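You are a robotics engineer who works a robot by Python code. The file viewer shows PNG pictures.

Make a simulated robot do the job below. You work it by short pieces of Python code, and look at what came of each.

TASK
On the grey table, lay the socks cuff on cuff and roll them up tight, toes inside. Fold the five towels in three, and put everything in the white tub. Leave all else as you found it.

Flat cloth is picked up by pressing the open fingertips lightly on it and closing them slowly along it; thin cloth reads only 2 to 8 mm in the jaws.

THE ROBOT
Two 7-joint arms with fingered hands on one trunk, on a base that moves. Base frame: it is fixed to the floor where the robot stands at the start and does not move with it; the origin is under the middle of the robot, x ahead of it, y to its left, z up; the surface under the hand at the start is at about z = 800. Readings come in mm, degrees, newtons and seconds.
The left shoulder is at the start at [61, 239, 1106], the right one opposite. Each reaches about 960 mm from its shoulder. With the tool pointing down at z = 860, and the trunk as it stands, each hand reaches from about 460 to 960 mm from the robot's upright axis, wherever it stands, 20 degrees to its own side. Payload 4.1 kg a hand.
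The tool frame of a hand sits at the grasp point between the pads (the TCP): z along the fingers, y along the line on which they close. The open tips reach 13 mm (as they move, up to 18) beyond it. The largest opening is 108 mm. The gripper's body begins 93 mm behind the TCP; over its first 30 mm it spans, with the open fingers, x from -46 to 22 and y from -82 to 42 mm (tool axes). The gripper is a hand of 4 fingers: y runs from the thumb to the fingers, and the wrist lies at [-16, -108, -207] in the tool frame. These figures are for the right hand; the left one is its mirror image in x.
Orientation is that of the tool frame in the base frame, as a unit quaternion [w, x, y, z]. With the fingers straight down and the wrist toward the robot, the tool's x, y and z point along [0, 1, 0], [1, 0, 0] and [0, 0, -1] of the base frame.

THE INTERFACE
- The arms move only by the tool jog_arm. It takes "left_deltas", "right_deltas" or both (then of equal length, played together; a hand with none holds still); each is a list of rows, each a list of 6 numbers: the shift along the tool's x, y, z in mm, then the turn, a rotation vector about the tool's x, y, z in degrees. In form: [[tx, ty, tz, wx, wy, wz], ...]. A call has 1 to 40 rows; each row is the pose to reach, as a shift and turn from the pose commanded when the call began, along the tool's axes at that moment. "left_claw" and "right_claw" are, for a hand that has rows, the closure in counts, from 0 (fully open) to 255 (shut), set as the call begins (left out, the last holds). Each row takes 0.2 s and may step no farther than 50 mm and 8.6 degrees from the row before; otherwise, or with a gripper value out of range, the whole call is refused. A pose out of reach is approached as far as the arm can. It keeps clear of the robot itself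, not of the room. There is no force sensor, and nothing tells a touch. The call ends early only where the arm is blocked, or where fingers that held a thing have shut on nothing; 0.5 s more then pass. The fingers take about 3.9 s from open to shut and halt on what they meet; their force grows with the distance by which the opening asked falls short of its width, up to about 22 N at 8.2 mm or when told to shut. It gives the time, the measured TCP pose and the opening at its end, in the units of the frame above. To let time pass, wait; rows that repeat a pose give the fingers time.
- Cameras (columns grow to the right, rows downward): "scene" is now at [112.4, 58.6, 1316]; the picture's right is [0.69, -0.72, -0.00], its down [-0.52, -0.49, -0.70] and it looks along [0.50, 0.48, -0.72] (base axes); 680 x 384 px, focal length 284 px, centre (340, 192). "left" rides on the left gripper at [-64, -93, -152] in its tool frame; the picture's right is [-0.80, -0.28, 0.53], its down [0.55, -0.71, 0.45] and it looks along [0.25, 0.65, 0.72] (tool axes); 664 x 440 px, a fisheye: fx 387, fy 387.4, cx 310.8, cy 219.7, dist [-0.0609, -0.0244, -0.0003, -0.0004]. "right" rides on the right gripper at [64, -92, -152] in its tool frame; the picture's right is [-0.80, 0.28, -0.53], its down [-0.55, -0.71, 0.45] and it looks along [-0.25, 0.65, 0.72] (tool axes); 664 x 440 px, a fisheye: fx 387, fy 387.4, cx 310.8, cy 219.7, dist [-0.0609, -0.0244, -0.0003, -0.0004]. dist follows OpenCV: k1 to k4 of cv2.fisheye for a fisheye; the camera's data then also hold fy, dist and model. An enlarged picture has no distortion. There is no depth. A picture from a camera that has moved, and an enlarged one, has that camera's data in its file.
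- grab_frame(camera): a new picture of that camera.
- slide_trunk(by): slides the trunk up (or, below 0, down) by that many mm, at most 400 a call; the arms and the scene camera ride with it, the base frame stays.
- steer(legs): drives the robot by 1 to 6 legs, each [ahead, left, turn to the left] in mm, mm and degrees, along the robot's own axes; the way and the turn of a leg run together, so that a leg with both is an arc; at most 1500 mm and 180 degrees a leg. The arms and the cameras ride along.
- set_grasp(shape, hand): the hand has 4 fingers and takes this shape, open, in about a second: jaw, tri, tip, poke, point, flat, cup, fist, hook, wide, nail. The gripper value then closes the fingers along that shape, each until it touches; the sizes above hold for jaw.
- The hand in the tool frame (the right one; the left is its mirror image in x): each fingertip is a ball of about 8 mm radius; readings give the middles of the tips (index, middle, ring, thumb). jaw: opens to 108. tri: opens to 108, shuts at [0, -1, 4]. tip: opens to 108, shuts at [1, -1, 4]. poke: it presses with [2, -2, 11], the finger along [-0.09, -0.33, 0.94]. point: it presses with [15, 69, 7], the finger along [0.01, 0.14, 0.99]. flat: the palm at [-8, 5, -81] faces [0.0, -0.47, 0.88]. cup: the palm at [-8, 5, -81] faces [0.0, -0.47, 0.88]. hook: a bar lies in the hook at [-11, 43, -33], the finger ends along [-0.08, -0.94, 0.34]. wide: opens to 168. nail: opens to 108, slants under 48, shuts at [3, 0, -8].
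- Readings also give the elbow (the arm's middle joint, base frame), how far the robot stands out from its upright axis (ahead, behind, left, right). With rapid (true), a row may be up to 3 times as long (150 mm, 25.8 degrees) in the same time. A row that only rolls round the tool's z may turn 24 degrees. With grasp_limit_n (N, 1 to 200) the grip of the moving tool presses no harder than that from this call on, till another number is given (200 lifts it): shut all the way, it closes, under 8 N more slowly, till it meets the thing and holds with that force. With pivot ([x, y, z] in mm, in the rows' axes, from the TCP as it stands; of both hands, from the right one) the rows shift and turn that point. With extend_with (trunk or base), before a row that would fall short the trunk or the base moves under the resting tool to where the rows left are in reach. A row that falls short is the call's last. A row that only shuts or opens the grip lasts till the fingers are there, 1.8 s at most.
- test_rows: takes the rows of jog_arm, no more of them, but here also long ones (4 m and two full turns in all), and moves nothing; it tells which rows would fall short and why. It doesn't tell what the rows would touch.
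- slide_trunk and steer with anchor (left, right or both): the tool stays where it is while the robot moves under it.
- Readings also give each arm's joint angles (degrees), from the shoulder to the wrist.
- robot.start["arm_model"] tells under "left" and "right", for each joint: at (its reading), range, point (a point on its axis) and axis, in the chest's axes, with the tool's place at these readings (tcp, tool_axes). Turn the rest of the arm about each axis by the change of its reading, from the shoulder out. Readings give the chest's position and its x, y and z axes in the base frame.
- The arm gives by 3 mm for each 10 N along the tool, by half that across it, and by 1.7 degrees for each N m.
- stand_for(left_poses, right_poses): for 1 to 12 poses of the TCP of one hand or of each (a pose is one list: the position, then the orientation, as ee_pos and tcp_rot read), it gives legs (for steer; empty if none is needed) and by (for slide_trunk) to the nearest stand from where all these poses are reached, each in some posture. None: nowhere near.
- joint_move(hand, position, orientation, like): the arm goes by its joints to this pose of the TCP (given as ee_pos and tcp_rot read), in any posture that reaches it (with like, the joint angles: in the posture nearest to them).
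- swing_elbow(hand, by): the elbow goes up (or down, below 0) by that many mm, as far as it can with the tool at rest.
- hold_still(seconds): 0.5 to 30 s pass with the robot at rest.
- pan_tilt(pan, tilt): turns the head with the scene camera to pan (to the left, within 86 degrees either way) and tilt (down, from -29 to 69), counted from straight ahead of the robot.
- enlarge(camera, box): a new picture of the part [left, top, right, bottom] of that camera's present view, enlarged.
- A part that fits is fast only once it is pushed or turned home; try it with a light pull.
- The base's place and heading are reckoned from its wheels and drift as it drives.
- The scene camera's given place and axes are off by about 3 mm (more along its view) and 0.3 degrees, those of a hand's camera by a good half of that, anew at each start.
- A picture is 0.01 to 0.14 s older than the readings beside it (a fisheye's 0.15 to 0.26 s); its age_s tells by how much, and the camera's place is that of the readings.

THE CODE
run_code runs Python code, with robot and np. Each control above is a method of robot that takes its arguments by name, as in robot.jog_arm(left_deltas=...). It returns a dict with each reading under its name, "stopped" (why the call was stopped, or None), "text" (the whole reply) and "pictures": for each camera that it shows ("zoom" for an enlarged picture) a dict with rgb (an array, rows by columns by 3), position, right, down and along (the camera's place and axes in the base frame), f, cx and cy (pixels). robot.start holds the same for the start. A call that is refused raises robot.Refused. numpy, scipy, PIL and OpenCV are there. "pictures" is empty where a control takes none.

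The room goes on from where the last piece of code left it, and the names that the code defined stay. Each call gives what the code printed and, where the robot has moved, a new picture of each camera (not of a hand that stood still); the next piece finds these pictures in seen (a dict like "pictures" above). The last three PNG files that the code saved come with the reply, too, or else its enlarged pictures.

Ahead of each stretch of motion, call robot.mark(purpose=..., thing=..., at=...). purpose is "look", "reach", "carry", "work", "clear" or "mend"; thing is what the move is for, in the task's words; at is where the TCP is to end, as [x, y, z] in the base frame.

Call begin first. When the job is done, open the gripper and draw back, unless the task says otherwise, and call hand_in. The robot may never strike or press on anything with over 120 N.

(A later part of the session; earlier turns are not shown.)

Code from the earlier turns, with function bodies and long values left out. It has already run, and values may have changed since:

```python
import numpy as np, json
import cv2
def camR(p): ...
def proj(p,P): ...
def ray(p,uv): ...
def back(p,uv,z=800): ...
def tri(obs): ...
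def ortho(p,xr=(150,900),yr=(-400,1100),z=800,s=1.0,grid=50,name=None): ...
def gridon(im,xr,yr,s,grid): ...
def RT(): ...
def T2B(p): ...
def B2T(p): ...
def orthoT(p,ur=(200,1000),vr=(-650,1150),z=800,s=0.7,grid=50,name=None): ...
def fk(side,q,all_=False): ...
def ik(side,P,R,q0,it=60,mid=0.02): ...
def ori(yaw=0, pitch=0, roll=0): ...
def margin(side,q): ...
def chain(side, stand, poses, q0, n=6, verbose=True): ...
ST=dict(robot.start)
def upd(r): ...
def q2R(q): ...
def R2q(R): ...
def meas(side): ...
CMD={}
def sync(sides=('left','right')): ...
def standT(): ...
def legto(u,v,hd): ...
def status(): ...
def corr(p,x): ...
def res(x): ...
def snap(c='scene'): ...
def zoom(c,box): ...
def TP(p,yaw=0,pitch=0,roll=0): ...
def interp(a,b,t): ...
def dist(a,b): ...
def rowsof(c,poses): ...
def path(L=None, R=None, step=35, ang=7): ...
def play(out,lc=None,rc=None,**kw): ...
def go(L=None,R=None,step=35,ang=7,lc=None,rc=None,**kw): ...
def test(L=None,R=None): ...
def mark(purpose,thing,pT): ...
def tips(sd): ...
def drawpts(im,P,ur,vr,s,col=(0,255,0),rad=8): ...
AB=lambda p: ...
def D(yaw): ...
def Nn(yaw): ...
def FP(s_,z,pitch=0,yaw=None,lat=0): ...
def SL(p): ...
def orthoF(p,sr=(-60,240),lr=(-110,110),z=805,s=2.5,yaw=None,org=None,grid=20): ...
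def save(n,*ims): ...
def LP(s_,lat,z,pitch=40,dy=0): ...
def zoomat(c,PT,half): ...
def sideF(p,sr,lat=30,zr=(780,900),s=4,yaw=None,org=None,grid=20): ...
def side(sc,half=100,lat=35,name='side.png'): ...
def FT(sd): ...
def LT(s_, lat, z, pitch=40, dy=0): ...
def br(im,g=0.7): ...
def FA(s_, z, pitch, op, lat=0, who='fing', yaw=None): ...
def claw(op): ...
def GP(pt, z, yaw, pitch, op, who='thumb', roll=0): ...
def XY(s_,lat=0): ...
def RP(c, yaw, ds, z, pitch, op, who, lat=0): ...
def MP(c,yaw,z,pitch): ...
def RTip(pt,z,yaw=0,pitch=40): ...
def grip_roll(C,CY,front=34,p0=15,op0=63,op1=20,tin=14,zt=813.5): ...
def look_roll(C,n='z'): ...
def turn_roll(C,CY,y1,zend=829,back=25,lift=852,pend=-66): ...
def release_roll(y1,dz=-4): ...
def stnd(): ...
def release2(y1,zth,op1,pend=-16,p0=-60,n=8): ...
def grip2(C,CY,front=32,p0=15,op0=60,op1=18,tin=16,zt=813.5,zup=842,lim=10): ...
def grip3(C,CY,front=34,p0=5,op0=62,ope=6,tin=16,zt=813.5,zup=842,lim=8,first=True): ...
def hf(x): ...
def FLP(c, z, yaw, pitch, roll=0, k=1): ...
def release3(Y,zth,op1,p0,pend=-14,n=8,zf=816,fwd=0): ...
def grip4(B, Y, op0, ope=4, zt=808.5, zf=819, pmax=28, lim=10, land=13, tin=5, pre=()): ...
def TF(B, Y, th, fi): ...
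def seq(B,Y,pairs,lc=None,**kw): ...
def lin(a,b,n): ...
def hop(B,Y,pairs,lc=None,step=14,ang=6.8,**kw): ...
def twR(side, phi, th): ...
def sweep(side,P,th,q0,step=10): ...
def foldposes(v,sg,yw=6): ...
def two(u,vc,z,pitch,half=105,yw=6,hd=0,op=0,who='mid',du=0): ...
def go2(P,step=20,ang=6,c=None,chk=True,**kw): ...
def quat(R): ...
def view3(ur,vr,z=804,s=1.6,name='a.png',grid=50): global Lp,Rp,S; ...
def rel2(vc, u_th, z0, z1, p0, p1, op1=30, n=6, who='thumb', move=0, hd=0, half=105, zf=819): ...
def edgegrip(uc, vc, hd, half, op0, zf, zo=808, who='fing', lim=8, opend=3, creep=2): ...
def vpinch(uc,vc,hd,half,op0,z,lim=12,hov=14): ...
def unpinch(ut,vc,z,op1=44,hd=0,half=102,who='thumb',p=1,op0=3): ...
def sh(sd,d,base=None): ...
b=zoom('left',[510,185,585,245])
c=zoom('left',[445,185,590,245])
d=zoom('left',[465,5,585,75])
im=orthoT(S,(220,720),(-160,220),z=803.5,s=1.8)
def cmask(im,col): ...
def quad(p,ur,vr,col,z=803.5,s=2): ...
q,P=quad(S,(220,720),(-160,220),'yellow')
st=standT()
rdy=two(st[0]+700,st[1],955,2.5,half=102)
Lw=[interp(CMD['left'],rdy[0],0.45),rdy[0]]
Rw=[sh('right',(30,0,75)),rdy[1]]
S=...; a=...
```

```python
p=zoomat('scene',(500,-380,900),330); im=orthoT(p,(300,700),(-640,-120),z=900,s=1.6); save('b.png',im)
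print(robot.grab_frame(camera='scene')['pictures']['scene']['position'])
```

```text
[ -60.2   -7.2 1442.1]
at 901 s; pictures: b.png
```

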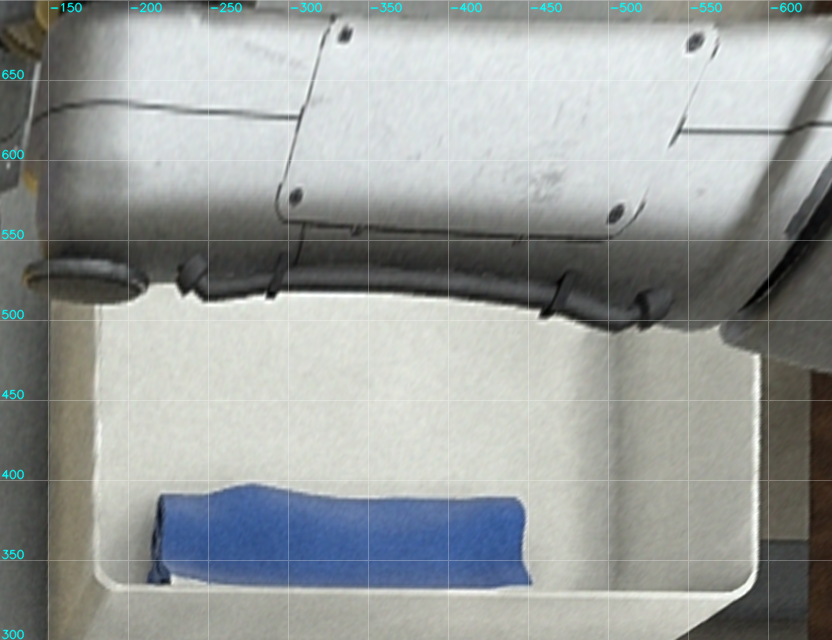

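```python
def vp(uc,vc,hd,half=100,op0=29,z=810,lim=8,pre=(),p=2.5,st=32):
    W=list(pre)+[two(uc,vc,z+30,p,hd=hd,half=half),two(uc,vc,z+8,p,hd=hd,half=half),two(uc,vc,z,p,hd=hd,half=half)]
    if not go2(W,step=[st]*(len(pre)+1)+[12,5],c=claw(op0)): return False
    print('down',ST['left_opening'],ST['right_opening'],tips('left')[[0,1,3],2],tips('right')[[0,1,3],2])
    n=int(np.ceil(op0/5.6))+2
    ok=play({'left':[CMD['left']]*n,'right':[CMD['right']]*n},lc=255,rc=255,grasp_limit_n=lim)
    print('shut',ST['left_opening'],ST['right_opening'],tips('left')[[0,1,3],2],tips('right')[[0,1,3],2]); return ok
mark('reach','yellow towel',(542,98,812))
vp(538,-2,-2.5,half=100,op0=29,z=810,lim=8)
view3((380,720),(-170,170),z=803.5,s=1.4)
```

```text
down 30.3 26.6 [813.1 812.8 812.3] [812.8 813.5 812.3]
shut 0.0 0.0 [811.7 812.2 812.6] [814.5 813.3 813.6]
at 907 s; pictures: scene, right, left, a.png
```

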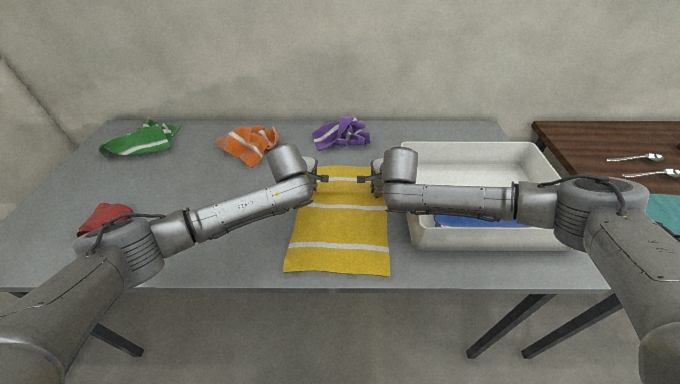

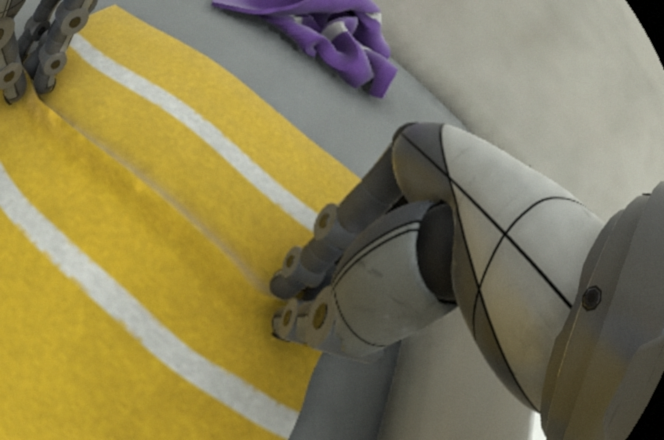

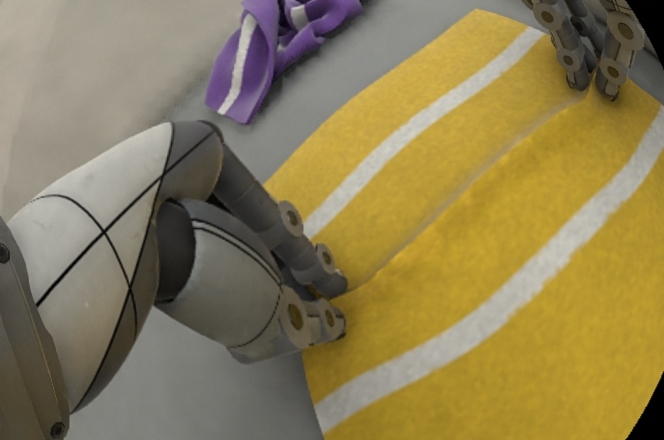

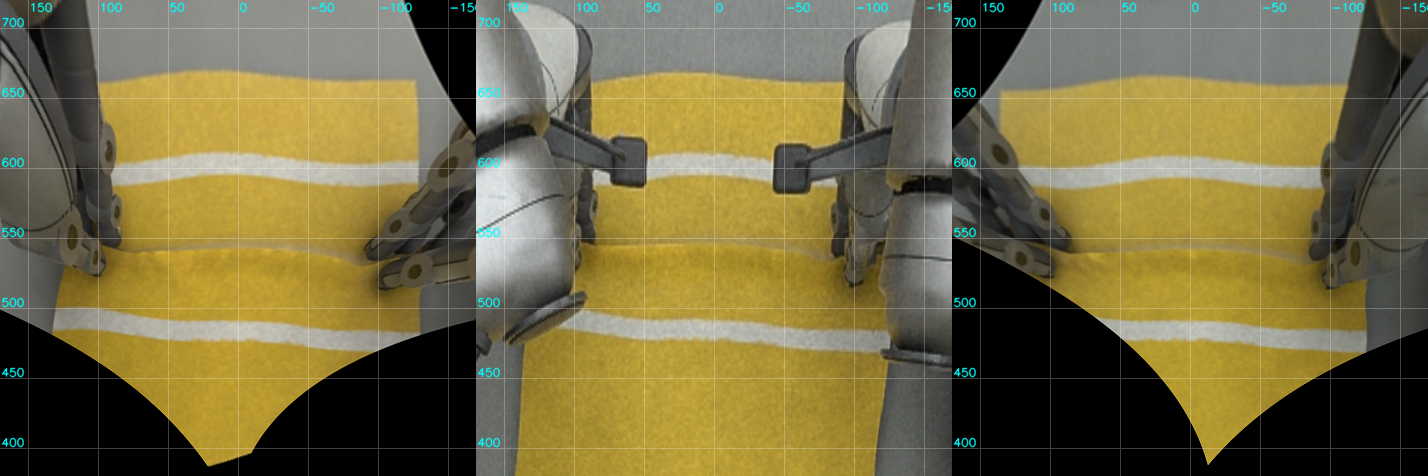

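```python
mark('work','yellow towel',(645,118,1098))
W=[two(540,-2,850,2.5,hd=-2.5,half=100),two(560,8,960,3,hd=-1,half=100.5),two(610,18,1060,5,half=101),two(645,18,1098,8,half=101)]
go2(W,step=[15,28,28,22])
status()
S=snap('scene'); a=zoomat('scene',(645,18,950),230); save('a.png',a['rgb'])
```

```text
t 911.0 stand [-201.2   10.2   -0.2] chest z 1231.1 out [890.0, 290.0, 430.0, 430.0]
left [ 643.   120.  1102.9] yaw -6 pitch 8 open 0.0 cmd-err [-1.5  1.   0.9] q [ 73.  35. -51.  81.  42. -74.  50.] elb [ 256.  359. 1185.]
right [ 643.5  -81.8 1103.6] yaw 6 pitch 8 open 0.0 cmd-err [-1.   1.2  1.6] q [ 85.  40. -74.  82.  53. -62.  62.] elb [ 255. -348. 1263.]
at 912 s; pictures: scene, right, left, a.png
```

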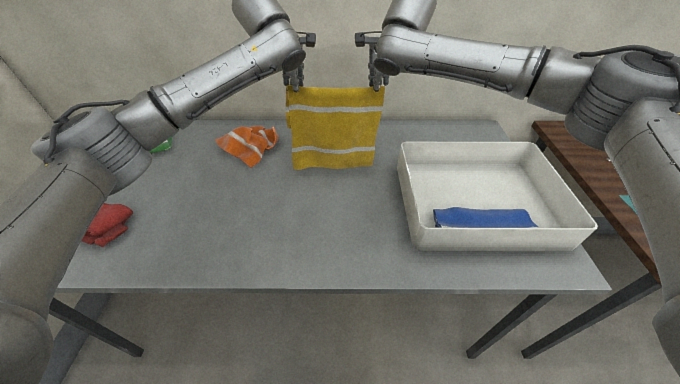

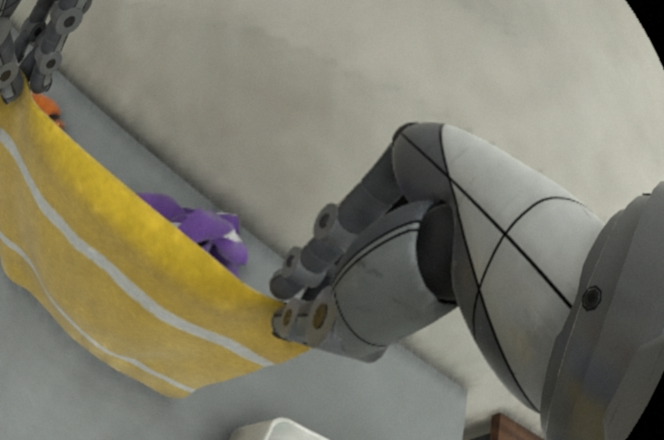

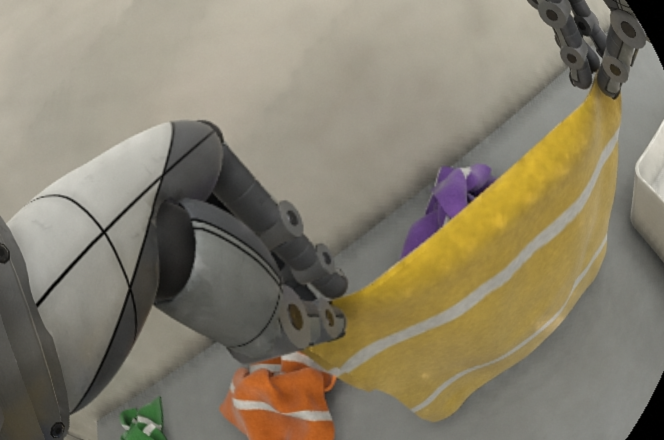

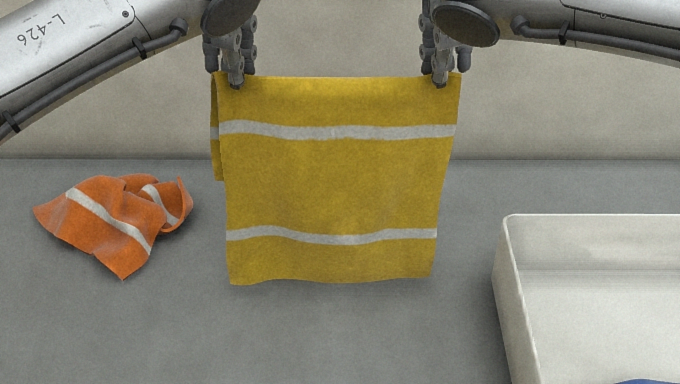

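```python
Lp=snap('left'); Rp=snap('right')
X,e=tri([(a,(232,285)),(Lp,(437,421))]); print(B2T(X),e)
X,e=tri([(a,(433,277)),(Rp,(185,397))]); print(B2T(X),e)
print(B2T(back(a,(330,282),820)))
```

```text
[630.6 159.2 818.2] [1.3218274892624613, 1.3218274892625557]
[ 665.  -106.4  800.2] [2.67688698352313, 2.6768869835232043]
[633.4  33.9 820. ]
at 915 s; pictures: none, as the robot has not moved
```

```python
mark('work','yellow towel',(338,119,828))
hf=101;vc=18
W=[two(622,vc,1087,9,half=hf),two(545,vc,1058,12,half=hf),two(487,vc,1003,17,half=hf),two(425,vc,932,24,half=hf),two(366,vc,862,31,half=hf),two(338,vc,826,35,half=hf)]
go2(W,step=[14,20,24,24,22,14])
print(tips('left'),tips('right'))
view3((280,680),(-160,200),z=806,s=1.4)
```

```text
[[339.1 109.2 828.9]
 [342.2 128.2 827.5]
 [337.4 147.2 829.3]
 [325.3 120.8 819.2]] [[ 340.6  -72.2  829.3]
 [ 343.9  -90.1  829.3]
 [ 337.7 -108.9  830.6]
 [ 327.3  -83.1  819.1]]
at 921 s; pictures: scene, right, left, a.png
```

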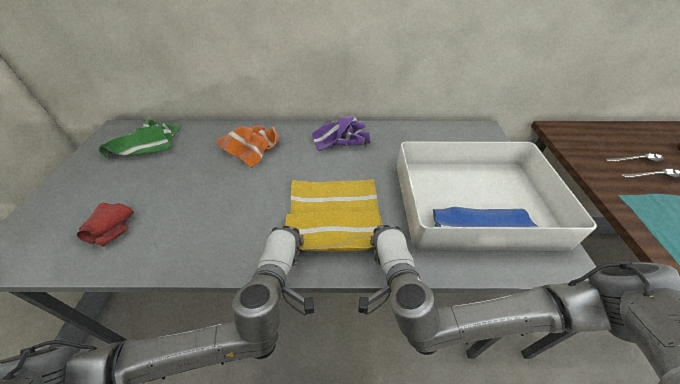

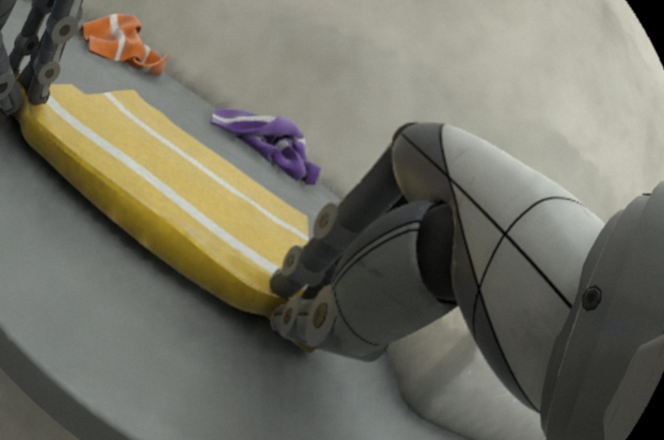

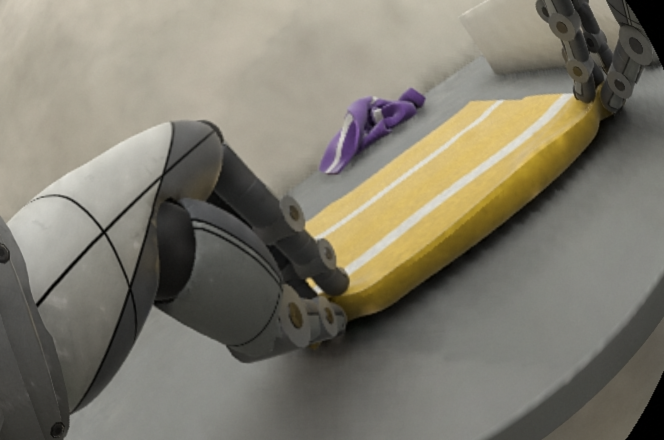

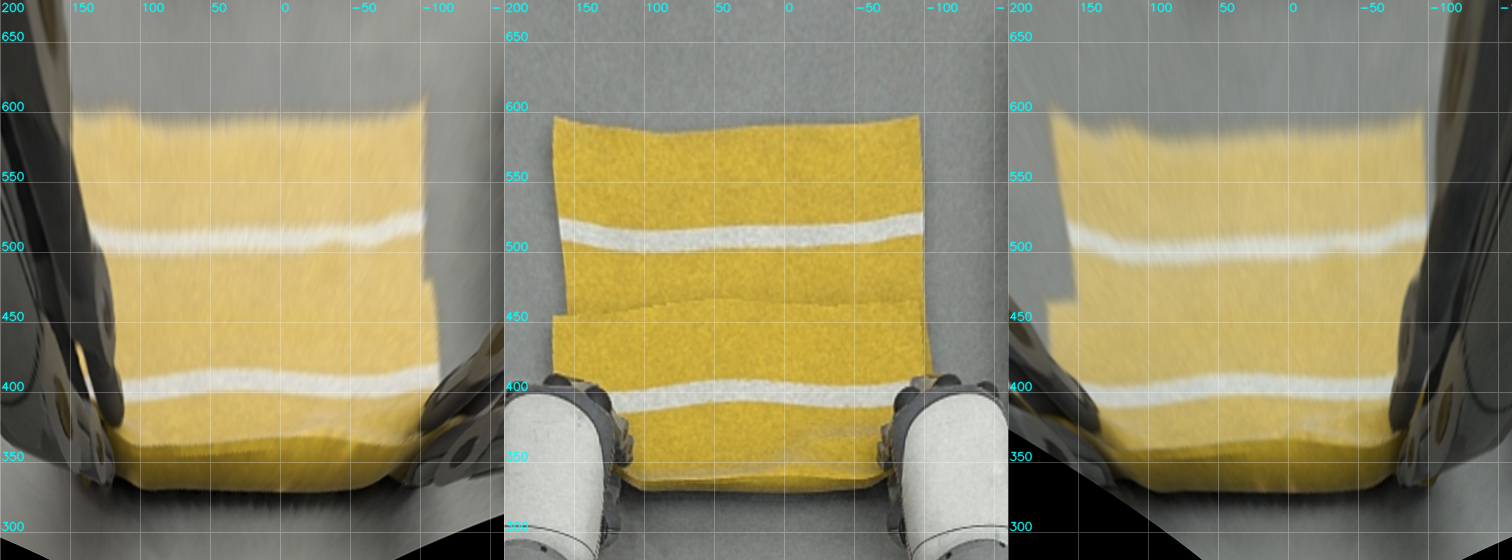

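```python
mark('clear','yellow towel',(420,119,865))
rel2(vc,344,829,817,35,6,op1=32,n=7,who='fing',move=-6,half=hf,zf=812)
print(tips('left'),tips('right'))
go2([two(322,vc,850,4,half=hf),two(400,vc+6,880,2.5,half=hf)],step=[16,30])
view3((280,640),(-140,200),z=806,s=1.5)
```

```text
[[334.6 110.9 818.7]
 [336.8 130.2 818.2]
 [339.1 147.3 822.3]
 [288.2 127.1 814.4]] [[ 336.3  -72.5  818.2]
 [ 338.1  -92.   818.6]
 [ 339.  -108.5  822.8]
 [ 289.7  -89.1  814.7]]
at 925 s; pictures: scene, right, left, a.png
```

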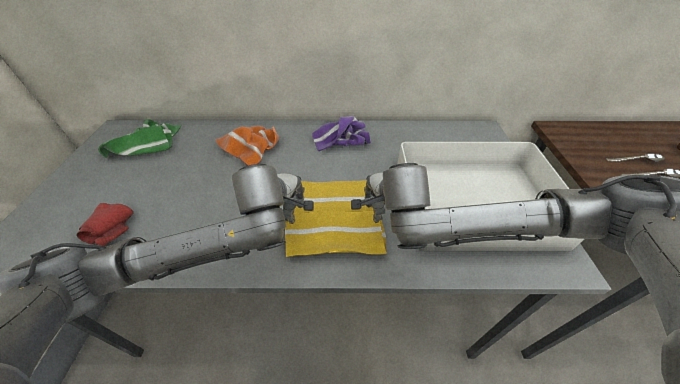

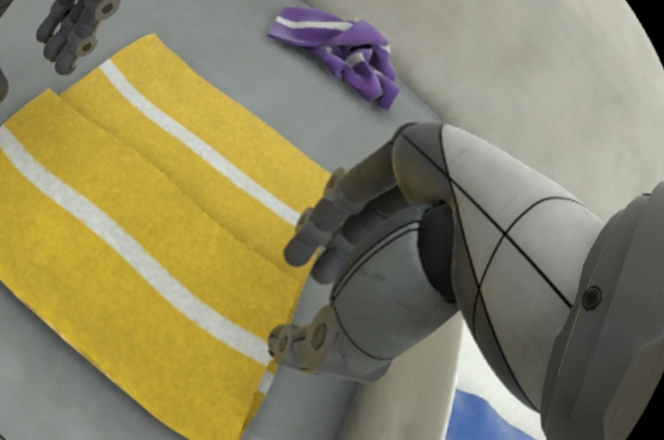

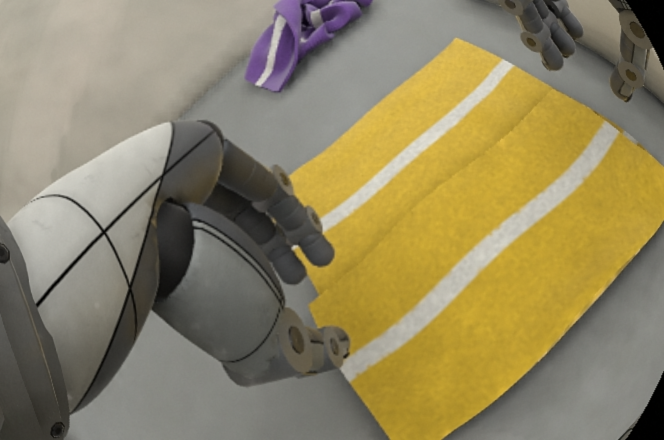

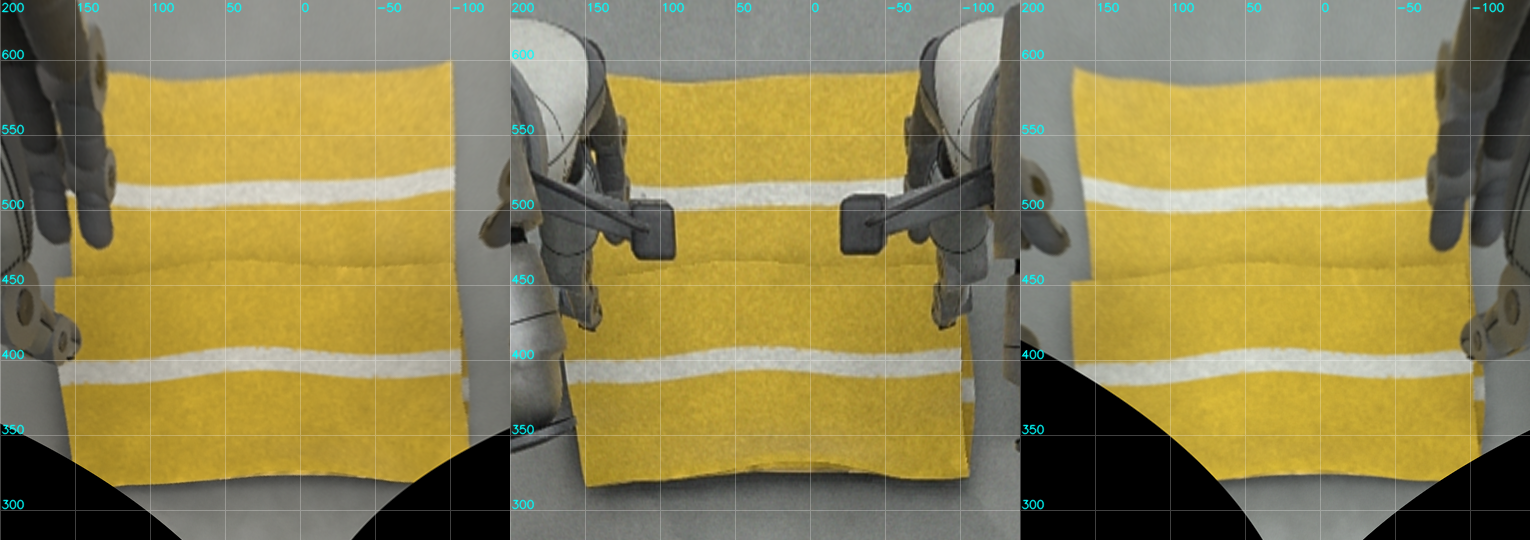

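```python
mark('work','yellow towel',(453,128,813))
vp(455.5,28,1.3,half=100,op0=34,z=811.5,lim=12,p=-1.5)
a=zoom('left',[250,220,450,400]); b=zoom('right',[214,220,414,400]); save('b.png',br(a['rgb']),br(b['rgb']))
view3((280,640),(-140,200),z=806,s=1.4)
```

```text
down 35.2 33.0 [812.4 812.4 814.9] [812.3 813.3 815.5]
shut 0.0 0.0 [815.8 812.7 814.9] [814.1 813.  814.7]
at 931 s; pictures: scene, right, left, b.png, a.png
```

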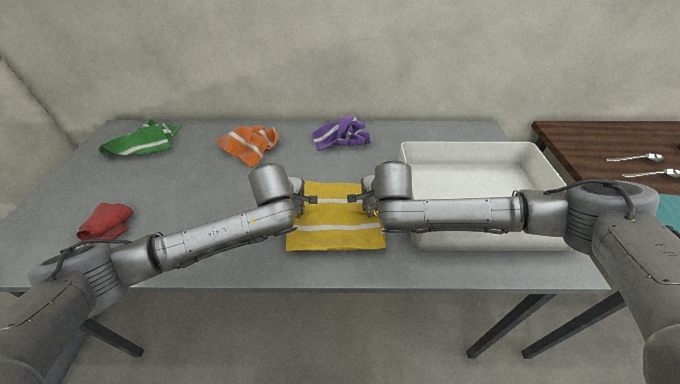

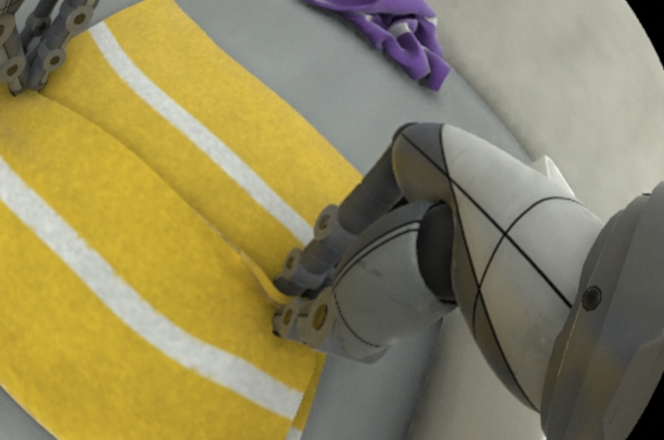

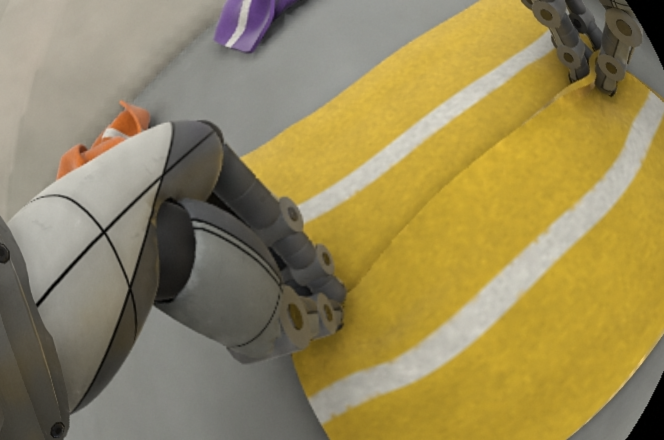

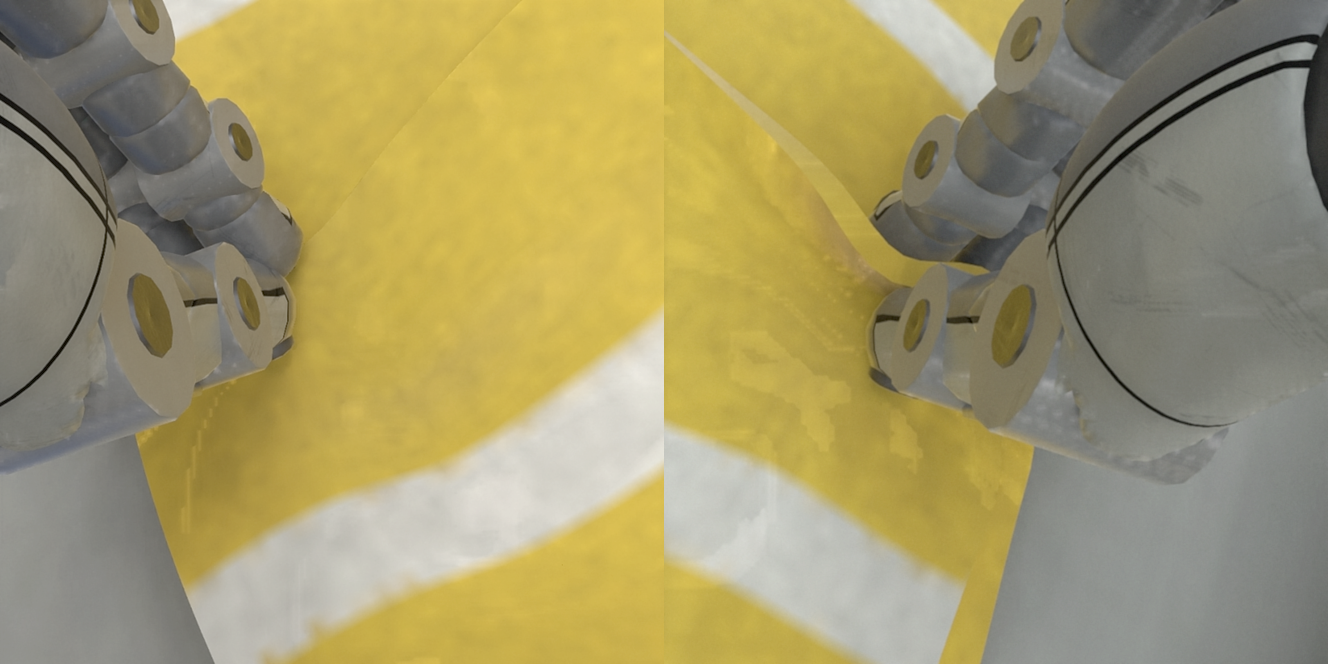

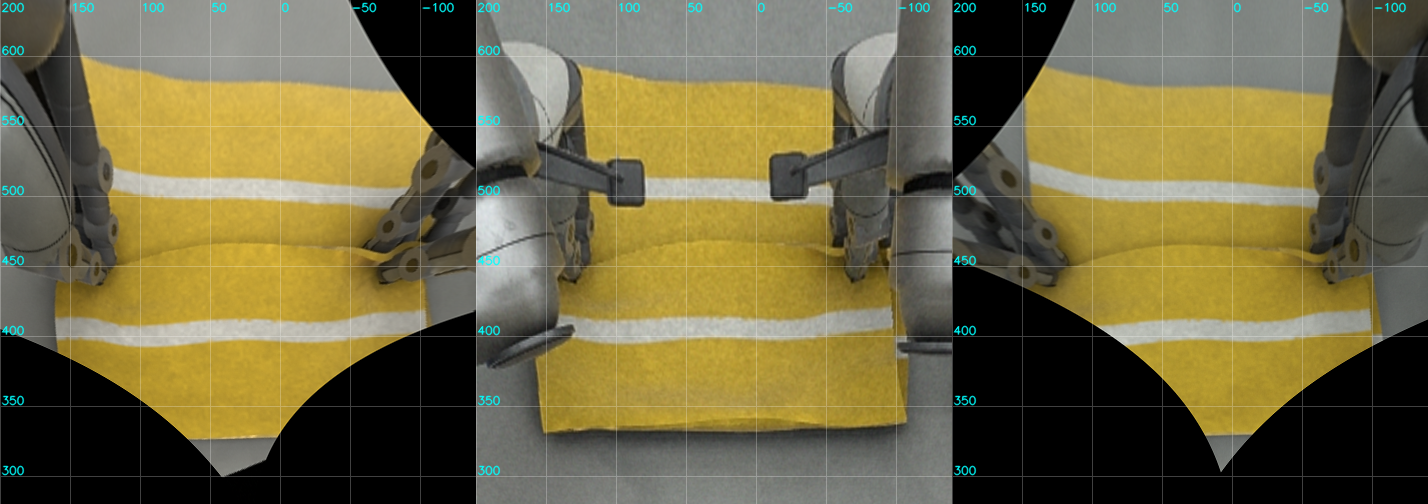

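```python
mark('mend','yellow towel',(453,128,835))
L0=two(455.5,28,835,1,hd=1.3,half=100)[0]
Lm=two(455.5,28,822,0,hd=1.3,half=100)[0]
play({'left':[two(455.5,28,814,-1,hd=1.3,half=100)[0],two(455.5,28,817,-1,hd=1.3,half=100)[0],Lm,L0,L0,L0,L0]},lc=claw(38))
a=zoom('left',[250,220,450,400]); b=zoom('right',[0,30,160,170]); save('b.png',br(a['rgb']),br(b['rgb']))
view3((280,640),(-140,200),z=806,s=1.4)
```

```text
at 933 s; pictures: scene, left, b.png, a.png
```

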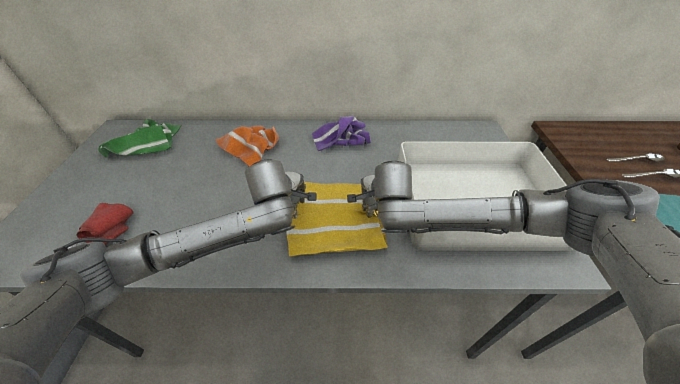

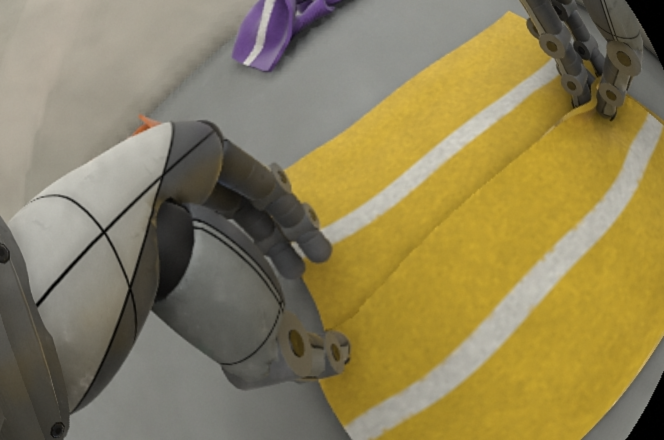

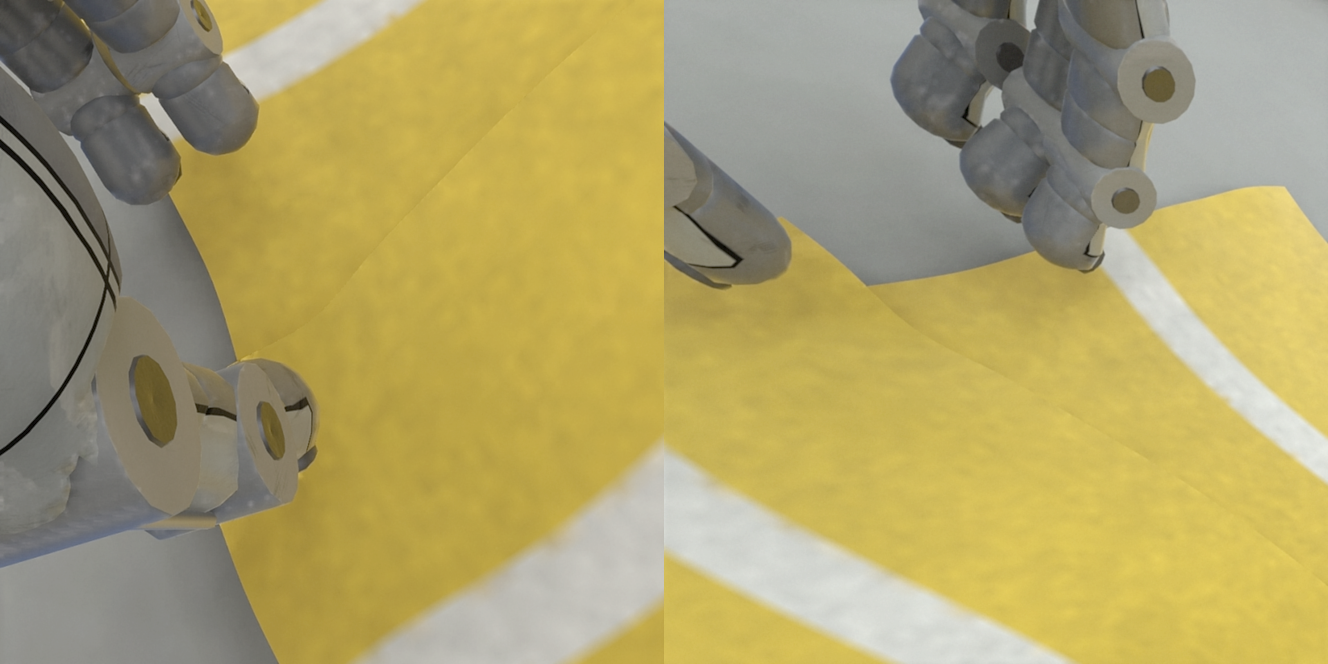

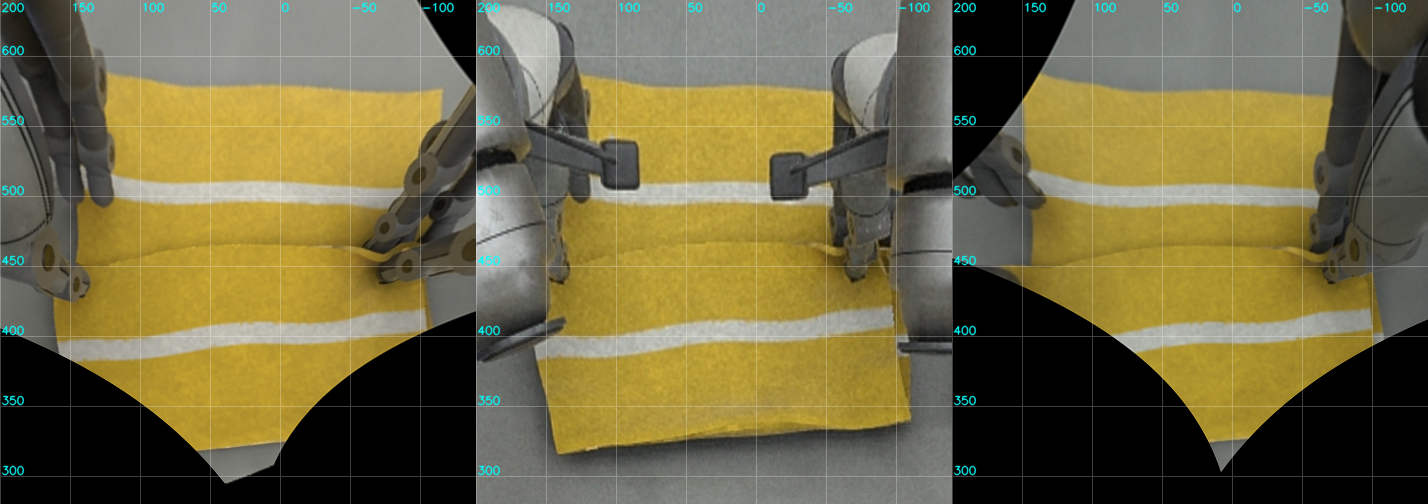

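```python
def vp1(sd,pt,yaw,op0=34,z=810,lim=12,p=-3,pre=(),st=30,hov=22):
    W=list(pre)+[GP(pt,z+hov,yaw,p,0,'mid'),GP(pt,z+7,yaw,p,0,'mid'),GP(pt,z,yaw,p,0,'mid')]
    k={'left':'lc','right':'rc'}[sd]; a={'L' if sd=='left' else 'R':W}
    r=robot.test_rows(**{sd+'_deltas':rowsof(CMD[sd],W)})
    if 'every row is in reach' not in r['text']: print(r['text'][:900]); return False
    go(**a,step=[st]*(len(pre)+1)+[10,5],**{k:claw(op0)})
    print('down',ST[sd+'_opening'],tips(sd))
    n=int(np.ceil(op0/5.6))+2
    ok=play({sd:[CMD[sd]]*n},**{k:255},grasp_limit_n=lim)
    print('shut',ST[sd+'_opening'],tips(sd)); return ok
mark('mend','yellow towel',(449,120,813))
vp1('left',(449.5,119),-4.7,op0=36,z=809.8,p=-2.5,hov=15)
a=zoom('left',[250,220,450,400]); b=zoom('right',[0,30,160,170]); save('b.png',br(a['rgb']),br(b['rgb']))
view3((280,640),(-140,200),z=806,s=1.4)
```

```text
down 36.9 [[472.9 107.9 811.7]
 [474.2 128.  811.1]
 [477.3 145.2 815.9]
 [423.  123.8 815. ]]
shut 0.0 [[446.5 109.7 813.7]
 [450.3 127.9 811.9]
 [450.5 146.8 817. ]
 [431.4 120.4 814.6]]
at 939 s; pictures: scene, left, b.png, a.png
```

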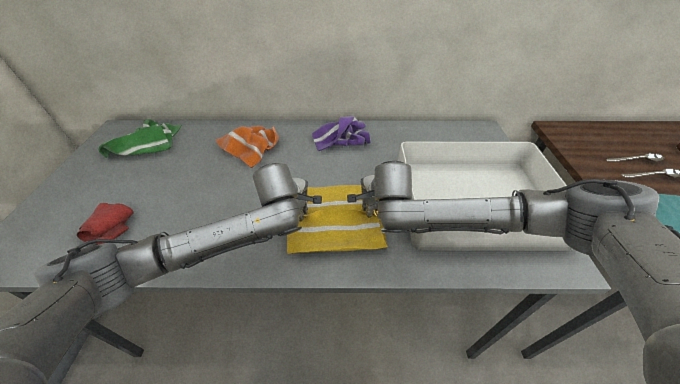

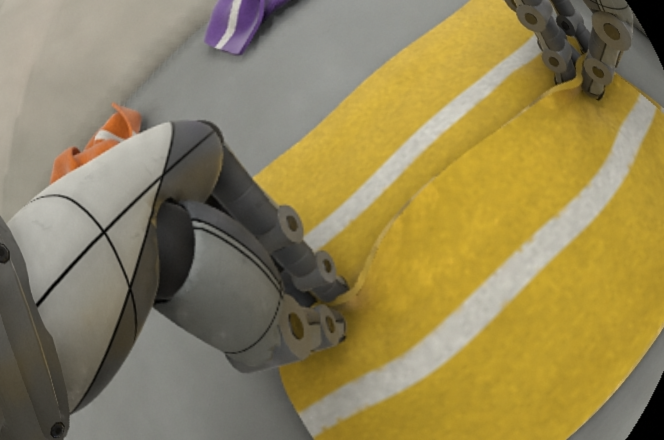

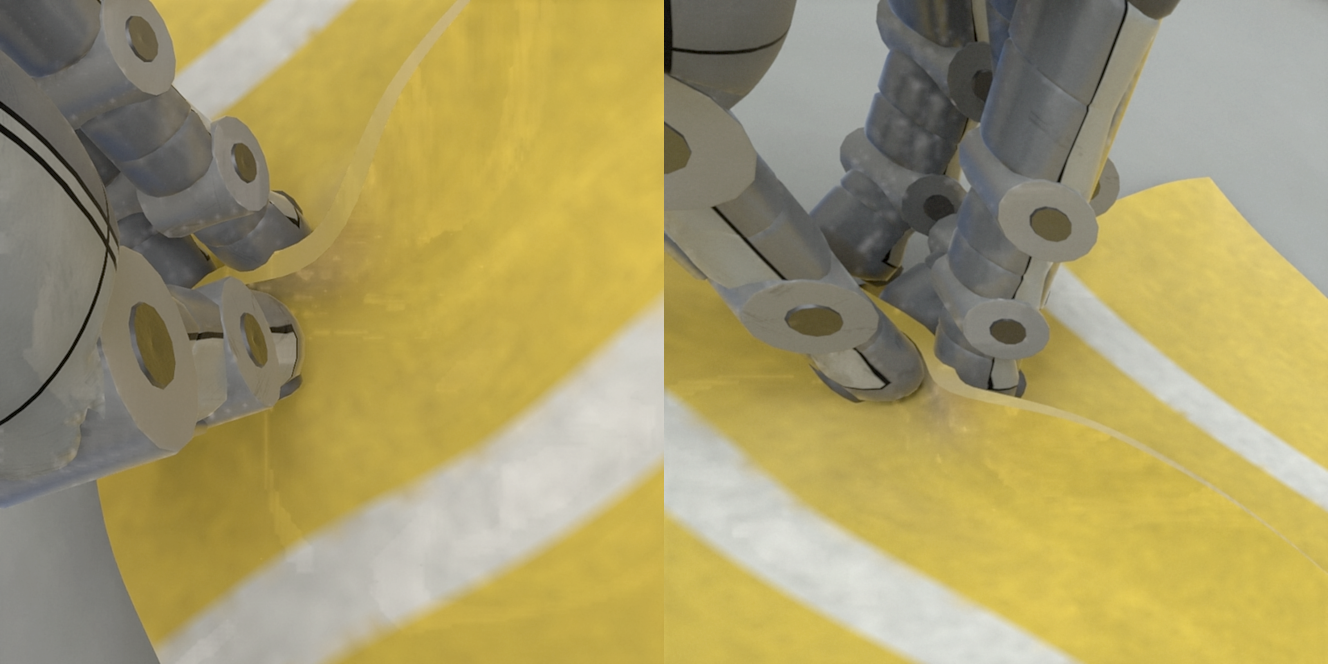

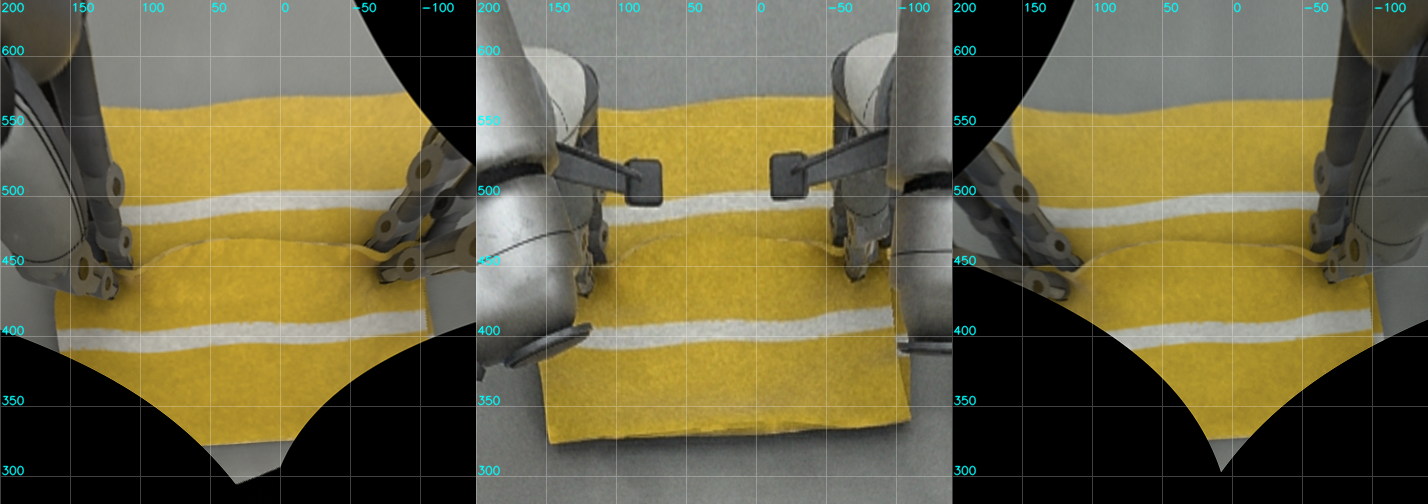

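```python
mark('work','yellow towel',(460,119,980))
hf=95.8; vc=23.5
go2([two(453.6,vc,830,-1,hd=2.2,half=hf),two(455,vc,880,0,hd=1,half=hf+.3)],step=[8,18])
a=zoomat('scene',(455,vc,840),220); save('a.png',a['rgb'])
a=zoom('left',[250,220,450,400]); b=zoom('right',[214,220,414,400]); save('b.png',br(a['rgb']),br(b['rgb']))
```

```text
at 941 s; pictures: scene, right, left, a.png, b.png
```

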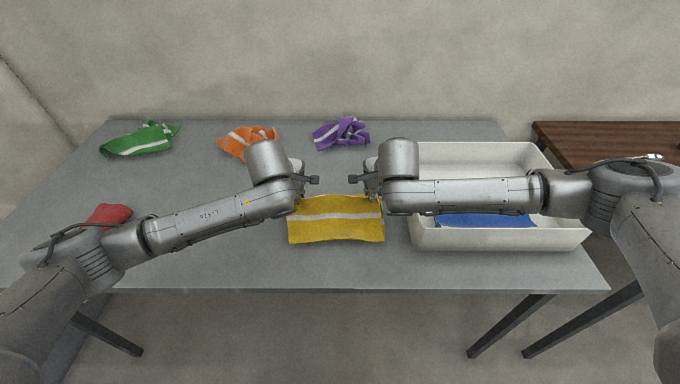

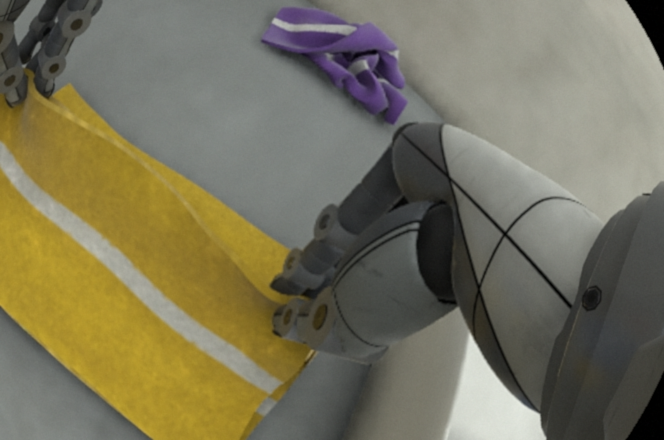

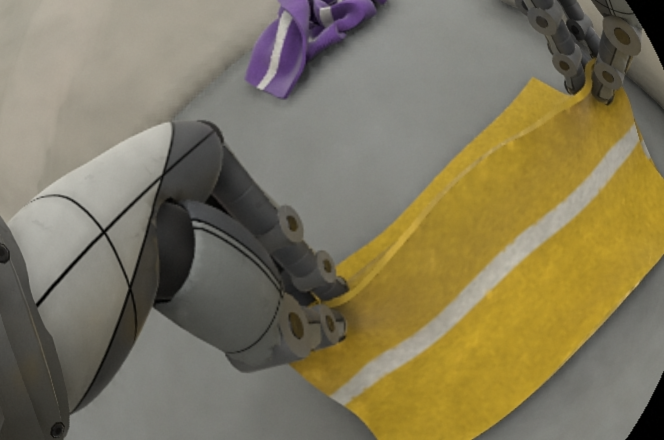

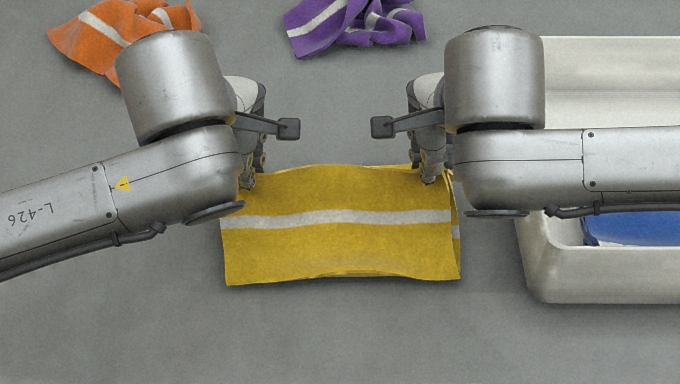

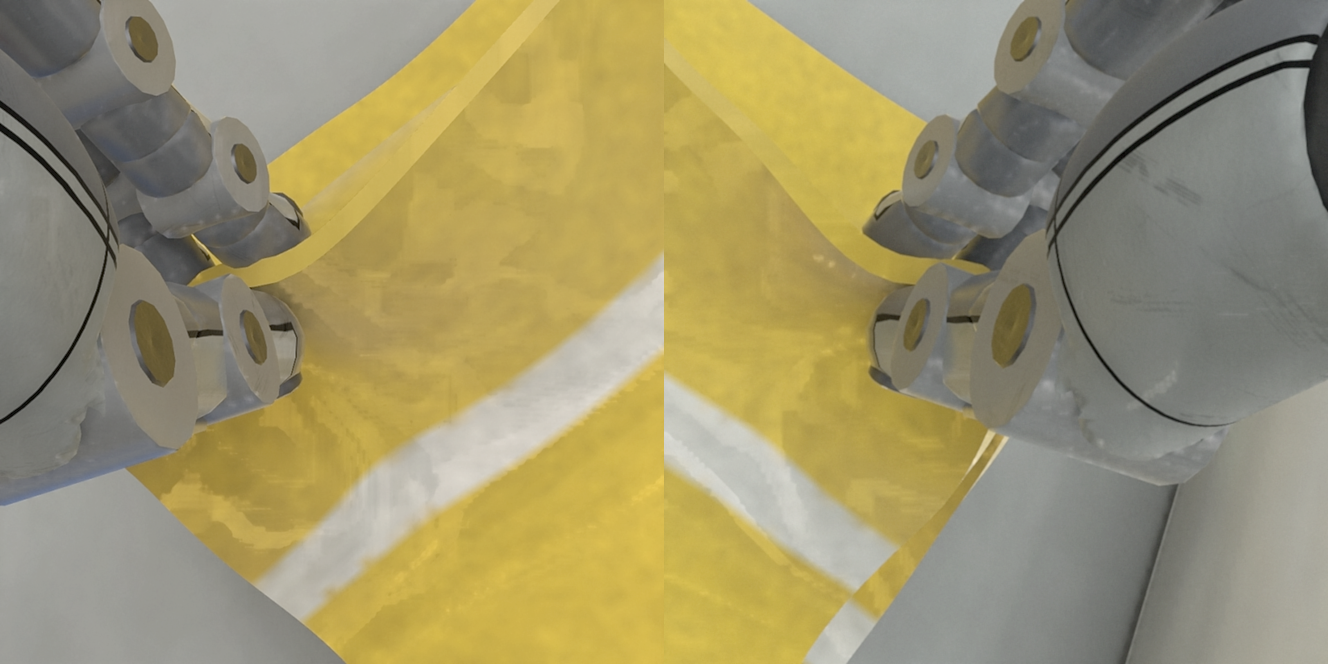

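```python
mark('carry','yellow towel',(620,-280,1065))
hf=96.3
go2([two(470,vc,960,2,half=hf),two(590,10,1068,8,half=hf)],step=[22,28])
a=zoomat('scene',(590,10,990),200); save('a.png',a['rgb']); Lp=snap('left'); Rp=snap('right'); save('b.png',Lp['rgb'],Rp['rgb'])
```

```text
at 945 s; pictures: scene, right, left, a.png, b.png
```

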